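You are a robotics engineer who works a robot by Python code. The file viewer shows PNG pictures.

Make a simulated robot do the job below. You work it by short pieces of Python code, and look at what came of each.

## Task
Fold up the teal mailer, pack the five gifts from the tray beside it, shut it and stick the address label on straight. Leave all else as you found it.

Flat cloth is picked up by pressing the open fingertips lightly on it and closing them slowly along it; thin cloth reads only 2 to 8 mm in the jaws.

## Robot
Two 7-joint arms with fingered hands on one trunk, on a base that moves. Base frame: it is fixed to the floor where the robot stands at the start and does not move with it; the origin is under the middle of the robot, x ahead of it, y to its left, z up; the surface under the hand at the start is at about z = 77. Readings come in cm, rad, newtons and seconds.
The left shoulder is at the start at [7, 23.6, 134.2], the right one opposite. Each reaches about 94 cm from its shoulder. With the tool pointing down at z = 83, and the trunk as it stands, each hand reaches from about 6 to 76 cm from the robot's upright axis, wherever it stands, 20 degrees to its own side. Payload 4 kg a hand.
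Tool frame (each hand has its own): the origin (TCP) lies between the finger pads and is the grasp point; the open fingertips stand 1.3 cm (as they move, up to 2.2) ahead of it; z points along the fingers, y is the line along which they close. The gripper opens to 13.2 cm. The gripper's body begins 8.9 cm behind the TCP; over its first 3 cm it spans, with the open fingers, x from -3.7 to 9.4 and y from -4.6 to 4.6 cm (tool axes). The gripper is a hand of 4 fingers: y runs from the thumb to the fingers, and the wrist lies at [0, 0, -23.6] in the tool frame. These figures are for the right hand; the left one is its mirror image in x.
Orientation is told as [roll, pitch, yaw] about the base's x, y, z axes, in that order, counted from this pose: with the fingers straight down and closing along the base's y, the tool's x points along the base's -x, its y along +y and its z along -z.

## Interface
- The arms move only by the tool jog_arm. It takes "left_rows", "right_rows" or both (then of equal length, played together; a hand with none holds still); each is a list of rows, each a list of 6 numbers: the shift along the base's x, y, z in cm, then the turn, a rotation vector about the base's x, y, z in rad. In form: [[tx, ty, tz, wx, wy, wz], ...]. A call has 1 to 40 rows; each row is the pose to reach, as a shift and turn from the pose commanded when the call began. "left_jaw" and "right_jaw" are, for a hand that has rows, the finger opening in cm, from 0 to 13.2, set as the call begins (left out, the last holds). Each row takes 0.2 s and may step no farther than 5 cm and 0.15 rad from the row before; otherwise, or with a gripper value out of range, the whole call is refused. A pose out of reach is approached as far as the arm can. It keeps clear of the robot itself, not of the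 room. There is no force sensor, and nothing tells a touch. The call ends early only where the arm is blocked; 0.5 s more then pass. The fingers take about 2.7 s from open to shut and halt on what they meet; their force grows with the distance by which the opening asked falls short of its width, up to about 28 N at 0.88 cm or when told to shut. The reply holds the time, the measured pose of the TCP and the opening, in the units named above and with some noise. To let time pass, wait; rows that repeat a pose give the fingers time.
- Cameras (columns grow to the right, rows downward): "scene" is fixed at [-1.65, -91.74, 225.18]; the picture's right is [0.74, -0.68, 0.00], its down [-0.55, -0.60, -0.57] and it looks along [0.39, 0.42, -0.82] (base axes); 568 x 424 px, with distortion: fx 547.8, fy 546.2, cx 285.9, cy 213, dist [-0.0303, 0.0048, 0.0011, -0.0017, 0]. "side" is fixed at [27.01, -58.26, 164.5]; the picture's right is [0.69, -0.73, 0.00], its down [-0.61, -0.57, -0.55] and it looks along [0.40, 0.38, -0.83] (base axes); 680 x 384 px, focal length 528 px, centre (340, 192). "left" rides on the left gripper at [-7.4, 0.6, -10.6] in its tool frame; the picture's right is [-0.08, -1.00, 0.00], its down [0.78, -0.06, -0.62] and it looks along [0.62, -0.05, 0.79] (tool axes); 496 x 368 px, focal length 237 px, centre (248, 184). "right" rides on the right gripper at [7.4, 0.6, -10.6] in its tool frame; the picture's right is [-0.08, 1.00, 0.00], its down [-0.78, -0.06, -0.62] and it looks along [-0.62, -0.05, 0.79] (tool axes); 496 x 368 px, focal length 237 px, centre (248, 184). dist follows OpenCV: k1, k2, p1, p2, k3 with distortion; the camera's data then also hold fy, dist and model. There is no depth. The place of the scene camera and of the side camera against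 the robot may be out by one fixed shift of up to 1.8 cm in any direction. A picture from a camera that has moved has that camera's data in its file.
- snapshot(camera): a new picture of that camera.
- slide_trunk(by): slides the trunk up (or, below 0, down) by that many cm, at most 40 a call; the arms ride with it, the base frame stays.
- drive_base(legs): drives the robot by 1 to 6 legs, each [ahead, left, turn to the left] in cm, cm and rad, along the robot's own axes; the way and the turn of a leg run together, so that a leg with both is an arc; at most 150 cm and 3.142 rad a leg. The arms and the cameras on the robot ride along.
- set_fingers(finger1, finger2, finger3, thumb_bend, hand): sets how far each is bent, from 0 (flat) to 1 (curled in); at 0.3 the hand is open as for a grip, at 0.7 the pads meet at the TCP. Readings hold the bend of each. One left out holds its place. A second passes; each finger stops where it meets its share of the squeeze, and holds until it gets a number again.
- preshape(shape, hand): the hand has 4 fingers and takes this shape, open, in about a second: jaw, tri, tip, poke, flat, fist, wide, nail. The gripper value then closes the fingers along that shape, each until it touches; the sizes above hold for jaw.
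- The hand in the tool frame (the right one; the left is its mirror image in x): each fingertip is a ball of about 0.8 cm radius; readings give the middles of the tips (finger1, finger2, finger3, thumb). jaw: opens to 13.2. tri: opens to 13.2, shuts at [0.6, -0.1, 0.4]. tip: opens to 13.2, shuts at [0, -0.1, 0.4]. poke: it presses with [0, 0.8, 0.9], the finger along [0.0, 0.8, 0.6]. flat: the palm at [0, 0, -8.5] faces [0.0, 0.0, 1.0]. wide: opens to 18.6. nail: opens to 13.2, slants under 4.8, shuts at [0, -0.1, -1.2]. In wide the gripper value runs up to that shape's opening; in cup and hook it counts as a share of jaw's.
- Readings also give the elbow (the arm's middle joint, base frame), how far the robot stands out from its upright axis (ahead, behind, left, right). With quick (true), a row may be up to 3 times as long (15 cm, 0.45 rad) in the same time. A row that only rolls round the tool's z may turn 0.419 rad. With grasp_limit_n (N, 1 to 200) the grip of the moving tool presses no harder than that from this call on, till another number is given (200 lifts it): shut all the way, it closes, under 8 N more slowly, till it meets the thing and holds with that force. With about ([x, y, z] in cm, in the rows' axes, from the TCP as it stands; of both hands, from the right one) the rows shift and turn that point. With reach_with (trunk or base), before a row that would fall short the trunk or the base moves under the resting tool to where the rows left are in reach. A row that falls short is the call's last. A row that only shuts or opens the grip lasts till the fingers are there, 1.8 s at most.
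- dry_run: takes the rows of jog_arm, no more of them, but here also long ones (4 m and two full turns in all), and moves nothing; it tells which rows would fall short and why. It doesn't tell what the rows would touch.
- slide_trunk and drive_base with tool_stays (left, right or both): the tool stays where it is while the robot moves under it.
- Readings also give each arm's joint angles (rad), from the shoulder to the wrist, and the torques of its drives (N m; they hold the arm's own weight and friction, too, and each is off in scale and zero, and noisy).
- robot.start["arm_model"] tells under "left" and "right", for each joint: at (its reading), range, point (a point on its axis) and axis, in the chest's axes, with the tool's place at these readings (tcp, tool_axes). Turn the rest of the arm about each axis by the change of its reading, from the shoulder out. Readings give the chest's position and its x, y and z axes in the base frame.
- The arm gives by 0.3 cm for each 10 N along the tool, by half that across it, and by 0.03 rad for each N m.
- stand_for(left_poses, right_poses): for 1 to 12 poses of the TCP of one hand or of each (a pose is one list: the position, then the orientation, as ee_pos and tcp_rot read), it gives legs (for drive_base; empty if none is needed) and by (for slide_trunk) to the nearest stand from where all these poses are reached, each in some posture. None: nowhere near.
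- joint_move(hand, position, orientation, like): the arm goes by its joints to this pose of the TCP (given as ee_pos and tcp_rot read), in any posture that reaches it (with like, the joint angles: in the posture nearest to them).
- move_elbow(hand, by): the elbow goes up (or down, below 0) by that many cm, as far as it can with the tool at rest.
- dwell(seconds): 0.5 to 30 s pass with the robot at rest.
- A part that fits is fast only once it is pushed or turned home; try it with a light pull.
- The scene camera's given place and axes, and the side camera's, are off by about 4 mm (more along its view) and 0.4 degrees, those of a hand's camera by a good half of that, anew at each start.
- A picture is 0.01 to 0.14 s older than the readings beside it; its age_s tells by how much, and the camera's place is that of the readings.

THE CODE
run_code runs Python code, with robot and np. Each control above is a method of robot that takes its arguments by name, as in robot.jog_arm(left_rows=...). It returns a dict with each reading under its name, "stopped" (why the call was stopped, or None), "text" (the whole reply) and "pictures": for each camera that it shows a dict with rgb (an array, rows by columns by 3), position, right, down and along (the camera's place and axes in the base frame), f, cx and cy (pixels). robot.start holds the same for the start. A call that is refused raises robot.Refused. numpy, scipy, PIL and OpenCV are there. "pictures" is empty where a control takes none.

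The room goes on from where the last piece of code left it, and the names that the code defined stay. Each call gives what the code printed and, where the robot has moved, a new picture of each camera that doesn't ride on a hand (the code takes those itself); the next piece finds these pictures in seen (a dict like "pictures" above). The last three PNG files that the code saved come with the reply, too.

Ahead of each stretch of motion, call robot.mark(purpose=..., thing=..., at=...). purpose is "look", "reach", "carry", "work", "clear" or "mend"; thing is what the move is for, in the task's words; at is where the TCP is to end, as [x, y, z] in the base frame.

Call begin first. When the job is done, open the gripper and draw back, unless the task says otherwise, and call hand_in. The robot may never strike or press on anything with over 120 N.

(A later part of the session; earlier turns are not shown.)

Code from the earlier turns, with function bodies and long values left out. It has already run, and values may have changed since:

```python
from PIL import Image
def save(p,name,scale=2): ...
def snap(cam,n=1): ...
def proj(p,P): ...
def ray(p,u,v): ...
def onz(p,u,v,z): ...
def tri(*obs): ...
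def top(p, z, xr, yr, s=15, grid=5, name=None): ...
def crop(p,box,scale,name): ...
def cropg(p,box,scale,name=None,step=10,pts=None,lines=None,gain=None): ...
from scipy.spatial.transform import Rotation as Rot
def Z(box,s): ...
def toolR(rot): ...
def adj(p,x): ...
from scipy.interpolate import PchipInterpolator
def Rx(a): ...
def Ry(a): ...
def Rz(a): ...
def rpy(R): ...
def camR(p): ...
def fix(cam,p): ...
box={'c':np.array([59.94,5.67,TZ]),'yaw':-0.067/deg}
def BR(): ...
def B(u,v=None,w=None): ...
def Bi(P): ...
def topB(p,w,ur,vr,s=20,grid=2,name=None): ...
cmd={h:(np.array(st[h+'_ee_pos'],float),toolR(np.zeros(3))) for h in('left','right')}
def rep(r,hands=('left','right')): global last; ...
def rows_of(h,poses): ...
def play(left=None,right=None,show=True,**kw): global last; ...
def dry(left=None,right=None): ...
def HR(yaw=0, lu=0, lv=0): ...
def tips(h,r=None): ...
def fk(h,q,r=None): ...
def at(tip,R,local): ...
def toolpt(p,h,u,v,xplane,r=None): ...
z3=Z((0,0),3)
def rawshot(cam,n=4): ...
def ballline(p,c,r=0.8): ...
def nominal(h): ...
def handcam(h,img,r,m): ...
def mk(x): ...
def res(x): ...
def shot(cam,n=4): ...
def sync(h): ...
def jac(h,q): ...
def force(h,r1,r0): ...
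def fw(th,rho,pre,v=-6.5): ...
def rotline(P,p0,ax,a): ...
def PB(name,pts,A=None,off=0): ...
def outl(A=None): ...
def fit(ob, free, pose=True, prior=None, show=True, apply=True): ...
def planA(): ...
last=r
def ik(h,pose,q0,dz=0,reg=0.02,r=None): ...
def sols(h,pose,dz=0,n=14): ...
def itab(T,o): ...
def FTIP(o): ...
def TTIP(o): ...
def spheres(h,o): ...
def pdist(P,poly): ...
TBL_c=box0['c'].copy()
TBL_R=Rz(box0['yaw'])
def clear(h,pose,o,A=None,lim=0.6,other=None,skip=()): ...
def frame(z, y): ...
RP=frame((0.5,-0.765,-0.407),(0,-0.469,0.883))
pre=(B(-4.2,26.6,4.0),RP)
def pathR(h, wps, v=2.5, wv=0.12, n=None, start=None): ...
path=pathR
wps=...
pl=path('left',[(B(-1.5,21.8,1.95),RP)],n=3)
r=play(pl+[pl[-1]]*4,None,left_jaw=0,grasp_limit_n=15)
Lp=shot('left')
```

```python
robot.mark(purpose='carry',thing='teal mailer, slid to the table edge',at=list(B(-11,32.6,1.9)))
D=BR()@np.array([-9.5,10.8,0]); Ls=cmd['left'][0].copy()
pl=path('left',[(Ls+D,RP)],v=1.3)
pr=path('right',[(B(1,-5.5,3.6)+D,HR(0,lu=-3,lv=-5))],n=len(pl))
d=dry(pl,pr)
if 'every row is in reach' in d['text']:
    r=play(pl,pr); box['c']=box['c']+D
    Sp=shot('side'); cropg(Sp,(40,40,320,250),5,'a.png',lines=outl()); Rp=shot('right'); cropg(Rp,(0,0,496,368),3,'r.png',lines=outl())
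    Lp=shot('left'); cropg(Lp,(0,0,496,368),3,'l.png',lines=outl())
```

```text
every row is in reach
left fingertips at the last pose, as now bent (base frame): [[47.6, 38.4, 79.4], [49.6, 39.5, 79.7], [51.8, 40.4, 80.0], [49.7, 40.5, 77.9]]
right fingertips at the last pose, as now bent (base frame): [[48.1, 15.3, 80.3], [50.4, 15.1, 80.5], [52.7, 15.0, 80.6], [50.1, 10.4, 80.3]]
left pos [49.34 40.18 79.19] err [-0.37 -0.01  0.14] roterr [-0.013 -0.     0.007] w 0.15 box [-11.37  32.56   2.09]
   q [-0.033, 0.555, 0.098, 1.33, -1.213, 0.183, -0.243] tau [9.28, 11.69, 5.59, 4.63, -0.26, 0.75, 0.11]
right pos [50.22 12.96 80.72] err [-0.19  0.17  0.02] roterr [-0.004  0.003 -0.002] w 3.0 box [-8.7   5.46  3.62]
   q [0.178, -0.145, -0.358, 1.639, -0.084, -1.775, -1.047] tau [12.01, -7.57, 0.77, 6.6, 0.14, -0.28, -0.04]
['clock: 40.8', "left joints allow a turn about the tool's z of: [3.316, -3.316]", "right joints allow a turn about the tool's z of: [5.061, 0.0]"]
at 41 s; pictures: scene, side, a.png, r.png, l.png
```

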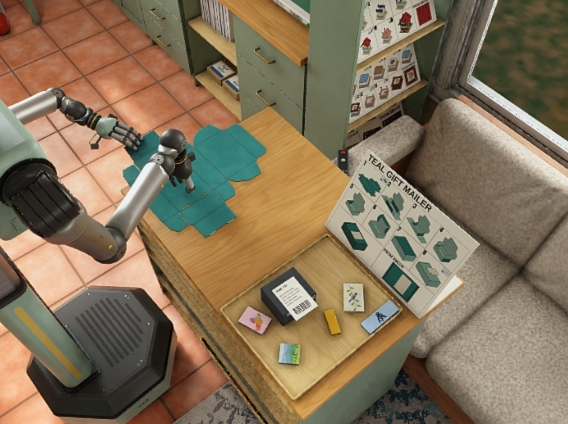

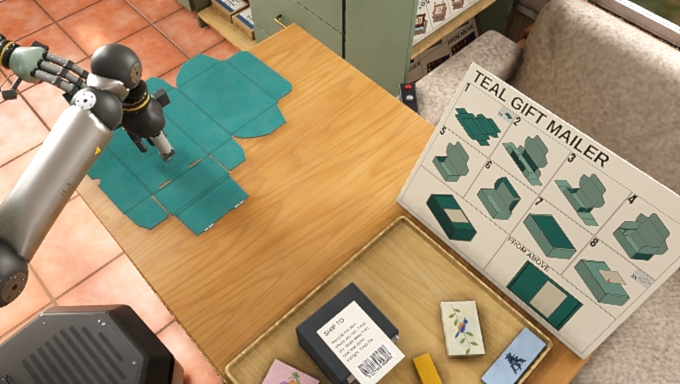

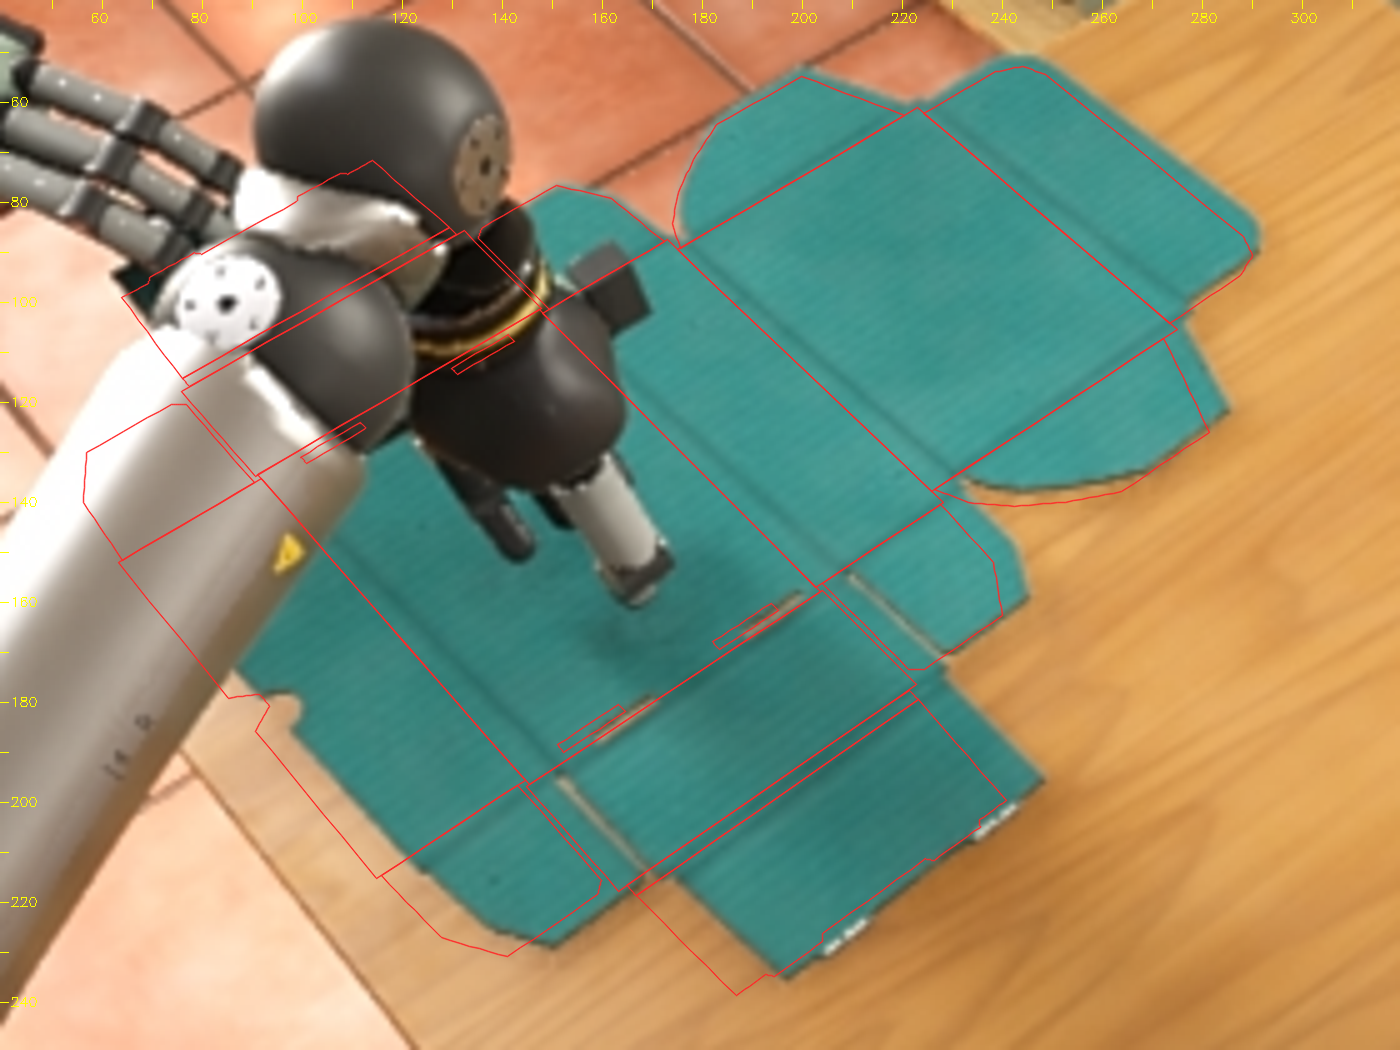

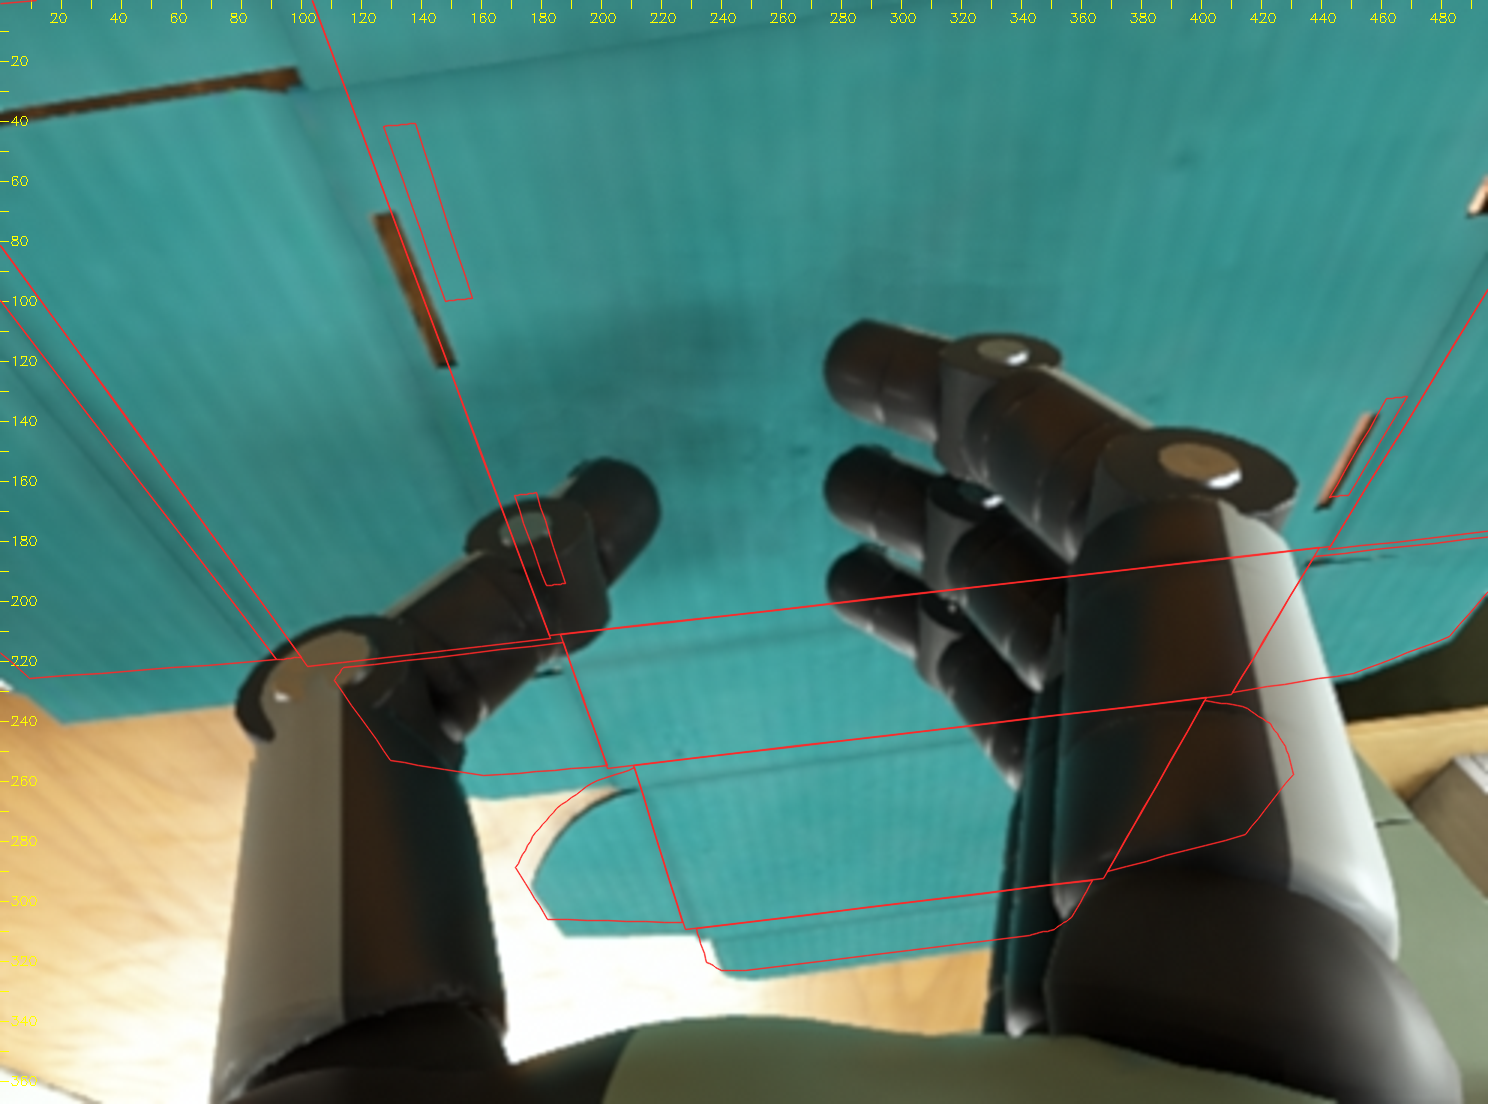

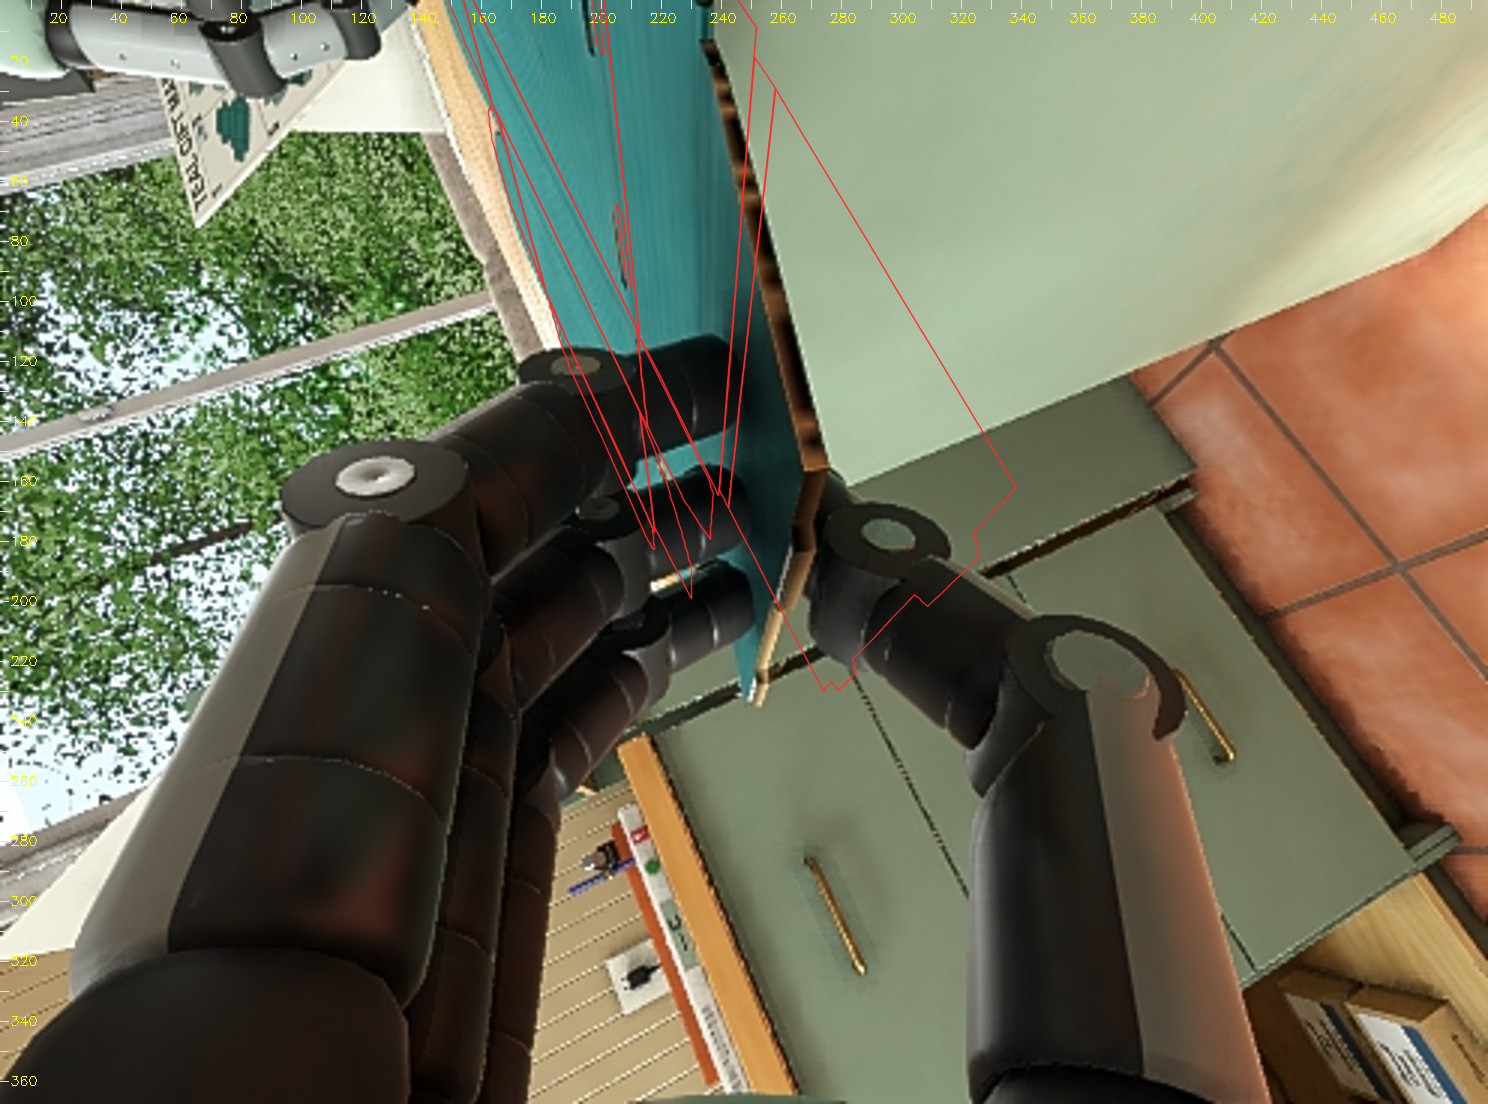

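```python
zz=Z((40,40),5)
fit([(Sp,zz(787,980),'iR',(-6.3,-24.25)),(Sp,zz(1045,778),'iR',(6.3,-24.25)),(Sp,zz(1230,410),'dR',(24.1,-15.2)),(Sp,zz(553,948),'eFR',(-11.65,-16.95)),(Sp,zz(1029,597),'eBR',(11.65,-16.95)),(Rp,z3(384,213),'floor',(-5.1,-10.17)),(Rp,z3(446,366),'floor',(-2.25,-10.17))],[])
def tedge(u):
    P=Bi(TBL_c+np.array([[-27,21.1,0],[37,20.95,0]])@TBL_R.T); return np.interp(u,P[:,0],P[:,1])
print([tedge(u) for u in(-13,0,18)])
RH=HR(0,lu=-3,lv=-5)
print([np.round(Bi(B(1,-5.5,1.5)+RH@t),2) for t in(FTIP(3),TTIP(3))])
```

```text
c [50.605 17.718 77.1  ] yaw -1.7 {} res [ 0.2  0.1  0.4  0.4 -0.   0.2  0.6  0.3  0.9  0.1  0.  -0.2  0.5 -0.3]
[np.float64(10.291751444256489), np.float64(9.800899987094292), np.float64(9.121259507946636)]
[array([ 1.02, -3.19,  1.2 ]), array([ 1.03, -7.92,  0.87])]
at 41 s; pictures: none, as the robot has not moved
```

```python
RF=frame((0.55,-0.73,-0.41),(0,-0.469,0.883)); O=7.5; TP=TTIP(O)
RH=HR(0,lu=-3,lv=-2); hold=(B(1,-5.5,1.15),RH)
def fwall(th,v,rho=4.8,gap=0.0):
    c=PB('F',[(-6.92-rho,v)],{'F':th},-(0.1+0.87+gap))[0]; return at(B(c),RF,TP)
appr=path('left',[at(B(-5.0,23.5,-1.8),RP,TP),at(B(-12.5,19.5,-1.8),RF,TP),at(B(-13.2,14.5,-1.6),RF,TP),fwall(0,11.5,gap=0.5)],v=1.7)
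for p in appr: print(np.round(Bi(p[0]+p[1]@TP),1),clear('left',p,O))
fold=[(th,fwall(th,np.interp(th,[0,18,45],[11.5,11.5,9.6]))) for th in(0,5,12,20,29,38,47,56,65,74,83,92,100,106,110)]
for th,p in fold: print(th,np.round(Bi(p[0]+p[1]@TP),1),clear('left',p,O,{'F':th},other=('right',hold,3)),clear('right',hold,3,{'F':th},skip=('floor',),lim=1))
d=dry(appr+[p for _,p in fold])
```

```text
[-1.6 24.3 -2.3] {}
[-2.7 24.1 -2.1] {}
[-4.3 23.7 -1.8] {}
[-5.8 23.2 -1.8] {'thdist/iL': 0.54}
[-7.5 22.7 -1.8] {}
[-9.3 22.  -1.8] {}
[-10.9  21.2  -1.8] {}
[-12.   20.2  -1.8] {}
[-12.6  19.2  -1.8] {}
[-13.   17.6  -1.8] {}
[-13.2  15.9  -1.7] {}
[-13.2  14.2  -1.6] {}
[-12.6  12.8  -1.5] {'thmid/eFL': 0.46, 'thdist/eFL': 0.21}
[-12.   11.8  -1.4] {'thmid/eFL': -0.14, 'thdist/eFL': -0.07, 'thtip/eFL': 0.53}
[-11.7  11.5  -1.3] {'thmid/eFL': -0.25, 'thdist/eFL': -0.11, 'thtip/eFL': 0.5, 'thtip/table': 0.37}
0 [-11.7  11.5  -0.8] {'thtip/F': 0.42, 'thmid/eFL': -0.73, 'thdist/eFL': -0.61, 'thtip/eFL': -0.0, 'thtip/table': 0.37} {'f1dist/table': 0.25, 'f1tip/table': -0.19, 'f2dist/table': 0.37, 'f2tip/table': -0.07, 'f3dist/table': 0.49, 'f3tip/table': 0.05, 'thdist/table': 0.19, 'thtip/table': -0.22}
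5 [-11.8  11.5  -0.4] {'thtip/F': 0.42, 'thmid/eFL': -0.59, 'thdist/eFL': -0.51, 'thtip/eFL': -0.0, 'thtip/table': 0.37} {'f1dist/table': 0.25, 'f1tip/table': -0.19, 'f2dist/table': 0.37, 'f2tip/table': -0.07, 'f3dist/table': 0.49, 'f3tip/table': 0.05, 'thdist/table': 0.19, 'thtip/table': -0.22}
12 [-11.8  11.5   0.2] {'thtip/F': 0.42, 'thmid/eFL': -0.39, 'thdist/eFL': -0.37, 'thtip/eFL': -0.0, 'thtip/table': 0.38} {'f1dist/table': 0.25, 'f1tip/table': -0.19, 'f2dist/table': 0.37, 'f2tip/table': -0.07, 'f3dist/table': 0.49, 'f3tip/table': 0.05, 'thdist/table': 0.19, 'thtip/table': -0.22}
20 [-11.8  11.4   0.9] {'thdist/F': 0.58, 'thtip/F': 0.33, 'thmid/eFL': -0.17, 'thdist/eFL': -0.2, 'thtip/eFL': 0.0, 'thtip/table': 0.52} {'f1dist/table': 0.25, 'f1tip/table': -0.19, 'f2dist/table': 0.37, 'f2tip/table': -0.07, 'f3dist/table': 0.49, 'f3tip/table': 0.05, 'thdist/table': 0.19, 'thtip/table': -0.22}
29 [-11.6  10.7   1.6] {'thdist/F': 0.18, 'thtip/F': 0.03, 'thmid/eFL': 0.07, 'thdist/eFL': -0.01, 'thtip/eFL': -0.0} {'f1dist/table': 0.25, 'f1tip/table': -0.19, 'f2dist/table': 0.37, 'f2tip/table': -0.07, 'f3dist/table': 0.49, 'f3tip/table': 0.05, 'thdist/table': 0.19, 'thtip/table': -0.22}
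38 [-11.3  10.1   2.3] {'thdist/F': 0.05, 'thtip/F': 0.0, 'thmid/eFL': 0.31, 'thdist/eFL': 0.05, 'thtip/eFL': 0.08} {'f1dist/table': 0.25, 'f1tip/table': -0.19, 'f2dist/table': 0.37, 'f2tip/table': -0.07, 'f3dist/table': 0.49, 'f3tip/table': 0.05, 'thdist/table': 0.19, 'thtip/table': -0.22}
47 [-10.9   9.6   3. ] {'thdist/F': 0.09, 'thtip/F': 0.0, 'thmid/eFL': 0.55, 'thdist/eFL': 0.19, 'thtip/eFL': 0.35} {'f1dist/table': 0.25, 'f1tip/table': -0.19, 'f2dist/table': 0.37, 'f2tip/table': -0.07, 'f3dist/table': 0.49, 'f3tip/table': 0.05, 'thdist/table': 0.19, 'thtip/table': -0.22}
56 [-10.4   9.6   3.6] {'thdist/F': 0.13, 'thtip/F': 0.0, 'thdist/eFL': 0.24, 'thtip/eFL': 0.35} {'f1dist/table': 0.25, 'f1tip/table': -0.19, 'f2dist/table': 0.37, 'f2tip/table': -0.07, 'f3dist/table': 0.49, 'f3tip/table': 0.05, 'thdist/table': 0.19, 'thtip/table': -0.22}
65 [-9.8  9.6  4.1] {'thdist/F': 0.17, 'thtip/F': 0.0, 'thdist/eFL': 0.27, 'thtip/eFL': 0.35} {'f1dist/table': 0.25, 'f1tip/table': -0.19, 'f2dist/table': 0.37, 'f2tip/table': -0.07, 'f3dist/table': 0.49, 'f3tip/table': 0.05, 'thdist/table': 0.19, 'thtip/table': -0.22}
74 [-9.2  9.6  4.5] {'thdist/F': 0.21, 'thtip/F': 0.0, 'thdist/eFL': 0.31, 'thtip/eFL': 0.35} {'f1dist/table': 0.25, 'f1tip/table': -0.19, 'f2dist/table': 0.37, 'f2tip/table': -0.07, 'f3dist/table': 0.49, 'f3tip/table': 0.05, 'thdist/table': 0.19, 'thtip/table': -0.22}
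83 [-8.5  9.6  4.8] {'thdist/F': 0.24, 'thtip/F': 0.0, 'thdist/eFL': 0.33, 'thtip/eFL': 0.35} {'f1dist/table': 0.25, 'f1tip/table': -0.19, 'f2dist/table': 0.37, 'f2tip/table': -0.07, 'f3dist/table': 0.49, 'f3tip/table': 0.05, 'thdist/table': 0.19, 'thtip/table': -0.22}
92 [-7.7  9.6  5. ] {'thdist/F': 0.26, 'thtip/F': -0.0, 'thdist/eFL': 0.35, 'thtip/eFL': 0.35} {'f1dist/table': 0.25, 'f1tip/table': -0.19, 'f2dist/table': 0.37, 'f2tip/table': -0.07, 'f3dist/table': 0.49, 'f3tip/table': 0.05, 'thdist/table': 0.19, 'thtip/table': -0.22}
100 [-7.   9.6  5. ] {'thdist/F': 0.27, 'thtip/F': 0.0, 'thdist/eFL': 0.37, 'thtip/eFL': 0.35} {'f1dist/table': 0.25, 'f1tip/table': -0.19, 'f2dist/table': 0.37, 'f2tip/table': -0.07, 'f3dist/table': 0.49, 'f3tip/table': 0.05, 'thdist/table': 0.19, 'thtip/table': -0.22}
106 [-6.5  9.6  5. ] {'thdist/F': 0.28, 'thtip/F': 0.0, 'thdist/eFL': 0.37, 'thtip/eFL': 0.35} {'f1dist/table': 0.25, 'f1tip/table': -0.19, 'f2dist/table': 0.37, 'f2tip/table': -0.07, 'f3dist/table': 0.49, 'f3tip/table': 0.05, 'thdist/table': 0.19, 'thtip/table': -0.22}
110 [-6.2  9.6  5. ] {'thdist/F': 0.28, 'thtip/F': 0.0, 'thdist/eFL': 0.38, 'thtip/eFL': 0.35} {'f1dist/table': 0.25, 'f1tip/table': -0.19, 'f2dist/table': 0.37, 'f2tip/table': -0.07, 'f3dist/table': 0.49, 'f3tip/table': 0.05, 'thdist/table': 0.19, 'thtip/table': -0.22}
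every row is in reach
left fingertips at the last pose, as now bent (base frame): [[42.5, 23.7, 86.5], [44.4, 25.0, 86.8], [46.4, 26.1, 87.1], [44.4, 25.8, 85.5]]
at 41 s; pictures: scene, side
```

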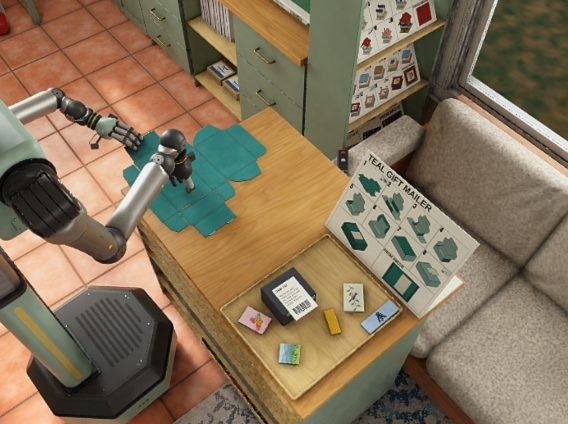

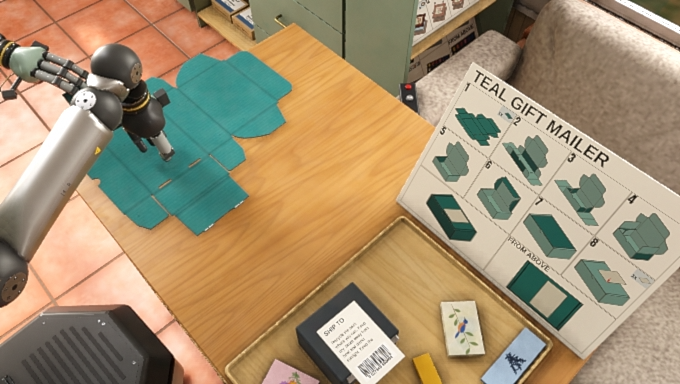

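```python
O=4.5; TP=TTIP(O)
c0=cmd['left']
appr=[c0]*2+path('left',[(c0[0]+BR()@[-0.8,0.5,-0.7],RP),at(B(-6.0,23.3,-1.7),RP,TP),at(B(-12.5,19.5,-1.7),RF,TP),at(B(-13.2,14.5,-1.5),RF,TP),fwall(0,11.5,gap=0.5)],v=1.7)
for p in appr: print(np.round(Bi(p[0]+p[1]@TP),1),clear('left',p,O,lim=0.4))
robot.mark(purpose='reach',thing='front wall of the teal mailer',at=list(appr[-1][0]))
r0=dict(last)
r=play(appr,path('right',[hold],n=7),left_jaw=O)
print(Bi(tips('left')),Bi(tips('right')),force('right',r,r0))
Rp=shot('right'); cropg(Rp,(0,0,496,368),3,'r.png',lines=outl())
Lp=shot('left'); cropg(Lp,(0,0,496,368),3,'l.png',lines=outl())
```

```text
[-1.3 23.6 -1.1] {'thdist/iL': 0.14, 'thtip/iL': 0.21}
[-1.3 23.6 -1.1] {'thdist/iL': 0.14, 'thtip/iL': 0.21}
[-1.5 23.8 -1.4] {}
[-2.4 24.1 -1.8] {}
[-3.9 23.8 -1.7] {}
[-5.6 23.4 -1.7] {}
[-7.3 22.9 -1.7] {}
[-9.  22.2 -1.7] {}
[-10.7  21.3  -1.7] {}
[-11.9  20.4  -1.7] {}
[-12.6  19.3  -1.7] {}
[-12.9  17.7  -1.7] {}
[-13.2  16.   -1.6] {}
[-13.2  14.3  -1.5] {}
[-12.6  12.8  -1.4] {}
[-12.   11.8  -1.4] {'thmid/eFL': 0.34, 'thdist/eFL': 0.31}
[-11.7  11.5  -1.3] {'thmid/eFL': 0.28, 'thdist/eFL': 0.3, 'thtip/table': 0.37}
left pos [38.76 28.37 78.93] err [-0.24  0.05  0.2 ] roterr [-0.011 -0.002 -0.001] w 4.42 box [-12.16  10.3    1.83]
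   q [-0.461, 0.29, 0.148, 1.82, -1.002, -0.04, -0.255] tau [1.51, 4.55, 3.26, 5.79, -0.11, 1.01, 0.13]
right pos [51.18 12.49 78.92] err [-0.26  0.3   0.67] roterr [-0.011  0.004 -0.007] w 2.93 box [ 0.73 -5.21  1.82]
   q [0.229, -0.119, -0.396, 1.541, -0.096, -1.742, -1.031] tau [10.4, -3.62, 2.31, 3.58, 0.29, 0.28, -0.11]
['clock: 45.4', "left joints allow a turn about the tool's z of: [3.142, -3.316]", "right joints allow a turn about the tool's z of: [5.061, -0.524]"]
[[-13.762   7.283   3.675]
 [-11.853   8.451   4.252]
 [ -9.914   9.621   4.841]
 [-12.001  11.559  -1.172]] [[-1.55  -2.873  1.233]
 [ 0.714 -2.859  1.424]
 [ 3.055 -2.912  1.448]
 [ 0.801 -7.567  1.277]] [-5.005  2.87   9.663]
at 45 s; pictures: scene, side, r.png, l.png
```

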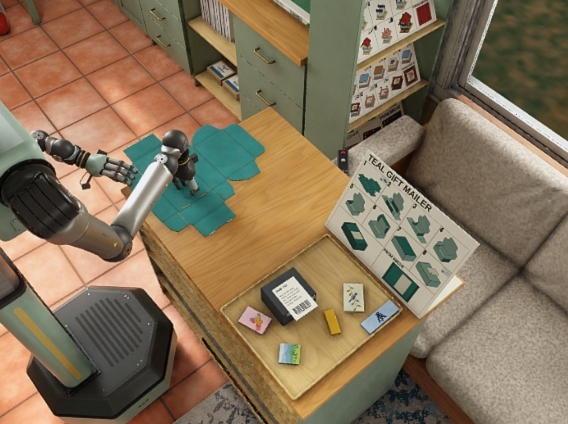

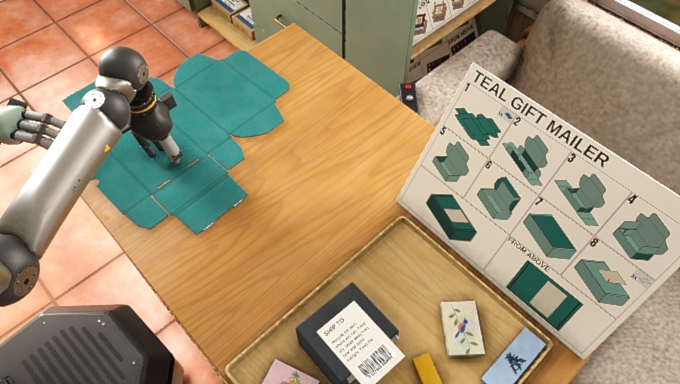

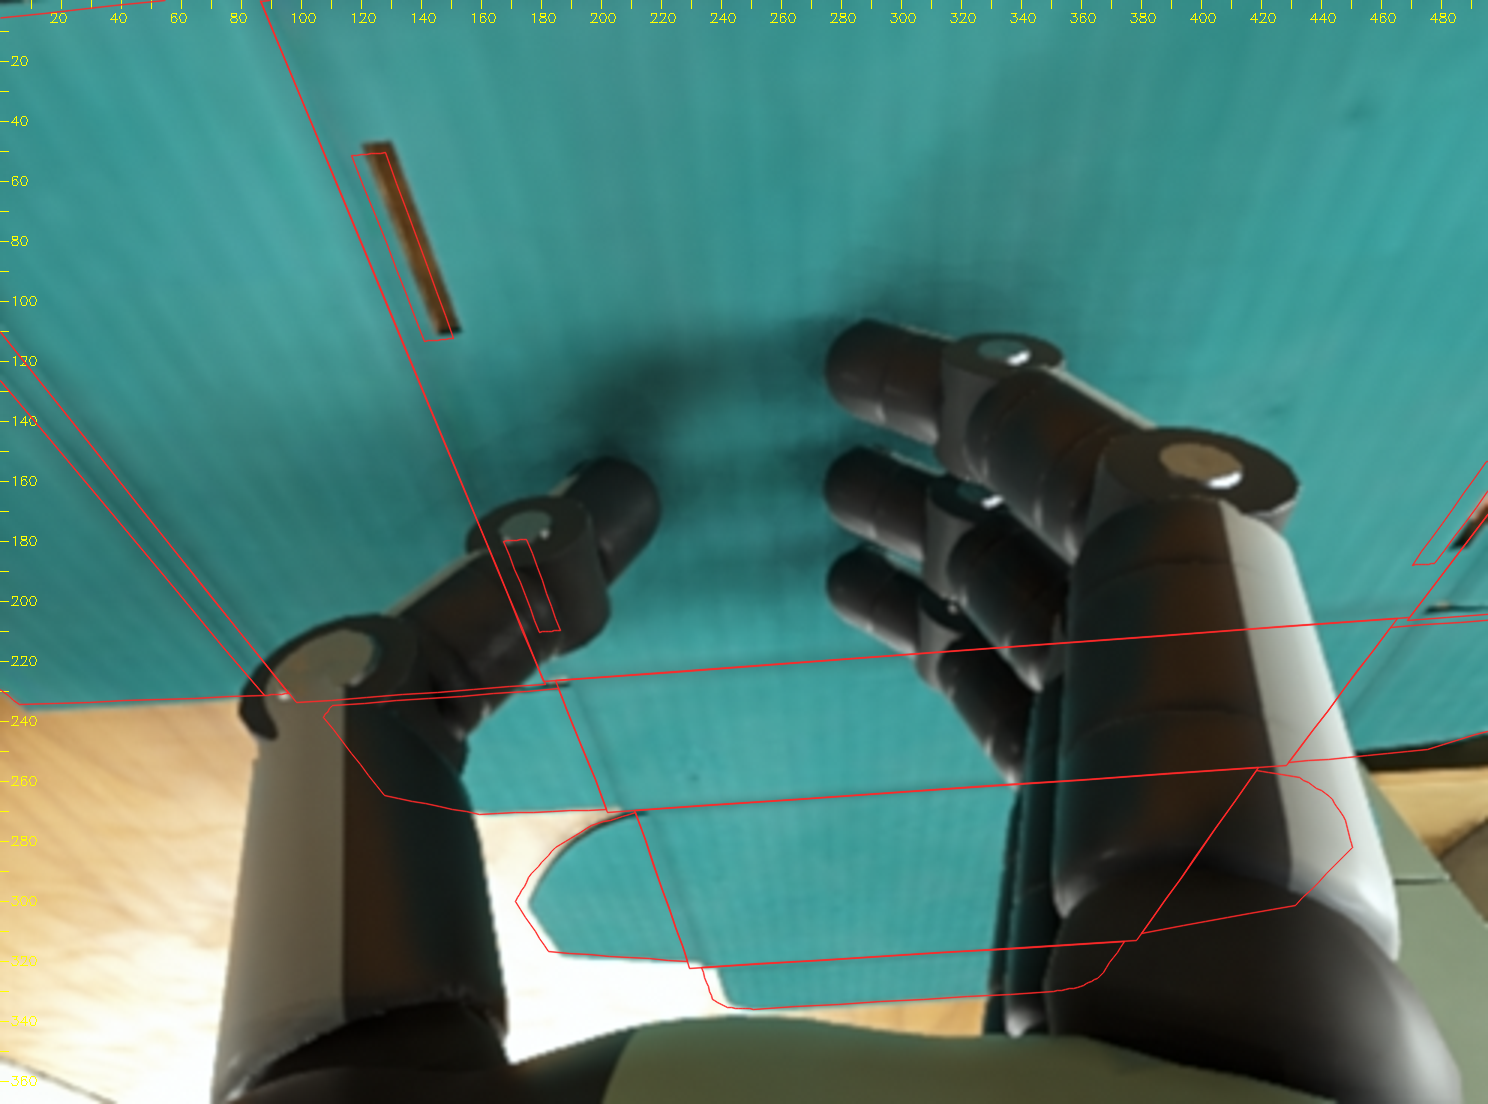

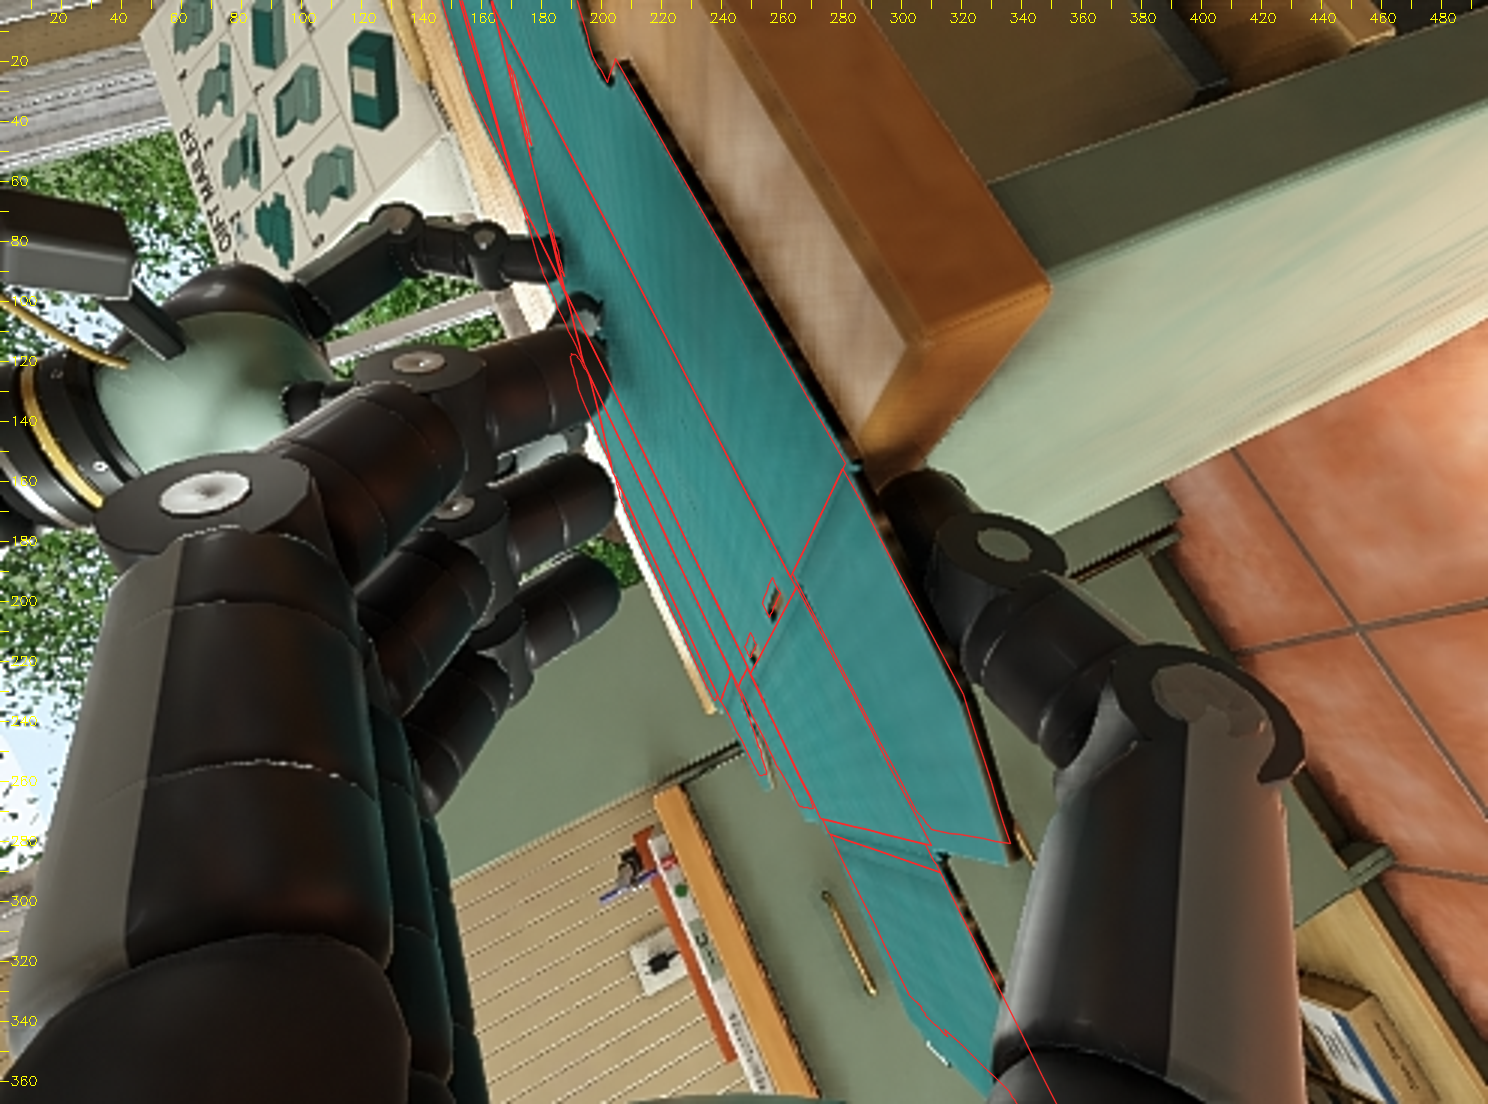

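```python
cmd['left']=(cmd['left'][0]+[-0.26,0,0.18],cmd['left'][1]); cmd['right']=(cmd['right'][0]+[-0.19,0,0.08],cmd['right'][1])
box['c']=B(-0.05,0.2,0)
robot.mark(purpose='work',thing='front wall of the teal mailer',at=list(fwall(108,9.6)[0]))
fold=[fwall(th,np.interp(th,[0,18,45],[11.4,11.4,9.4])) for th in(0,6,14,24,35,46,57,68,79,89,98,104,108)]
r=play(fold,None); print(Bi(tips('left')))
La=shot('left'); Sa=shot('side')
r=play([fwall(th,9.4) for th in(102,90,78,72)],None)
Lp=shot('left'); Sp=shot('side'); Rp=shot('right')
cropg(La,(0,0,496,368),3,'a.png',lines=outl({'F':108})); cropg(Lp,(0,0,496,368),3,'l.png',lines=outl({'F':85}))
Image.fromarray(np.hstack([cropg(Sa,(60,130,200,250),6,lines=outl({'F':108})),cropg(Sp,(60,130,200,250),6,lines=outl({'F':85}))])).save('b.png')
```

```text
left pos [44.22 26.31 85.07] err [-0.03  0.05  0.  ] roterr [-0.009  0.001  0.   ] w 4.16 box [-6.59  8.2   7.97]
   q [-0.33, 0.293, 0.126, 1.937, -1.042, -0.178, -0.052] tau [5.37, 3.85, 3.58, 6.27, 1.42, 1.01, 0.04]
['clock: 48.5', "left joints allow a turn about the tool's z of: [3.142, -3.142]"]
[[-8.182  5.18   9.816]
 [-6.274  6.35  10.388]
 [-4.335  7.523 10.973]
 [-6.409  9.322  5.528]]
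left pos [41.25 26.29 84.62] err [-0.03 -0.06  0.15] roterr [-0.009 -0.001  0.002] w 4.52 box [-9.55  8.09  7.52]
   q [-0.414, 0.276, 0.154, 1.976, -1.04, -0.155, -0.094] tau [3.2, 4.83, 3.47, 5.94, 0.26, 0.99, 0.19]
['clock: 50.0', "left joints allow a turn about the tool's z of: [3.142, -3.142]"]
at 50 s; pictures: scene, side, a.png, l.png, b.png
```

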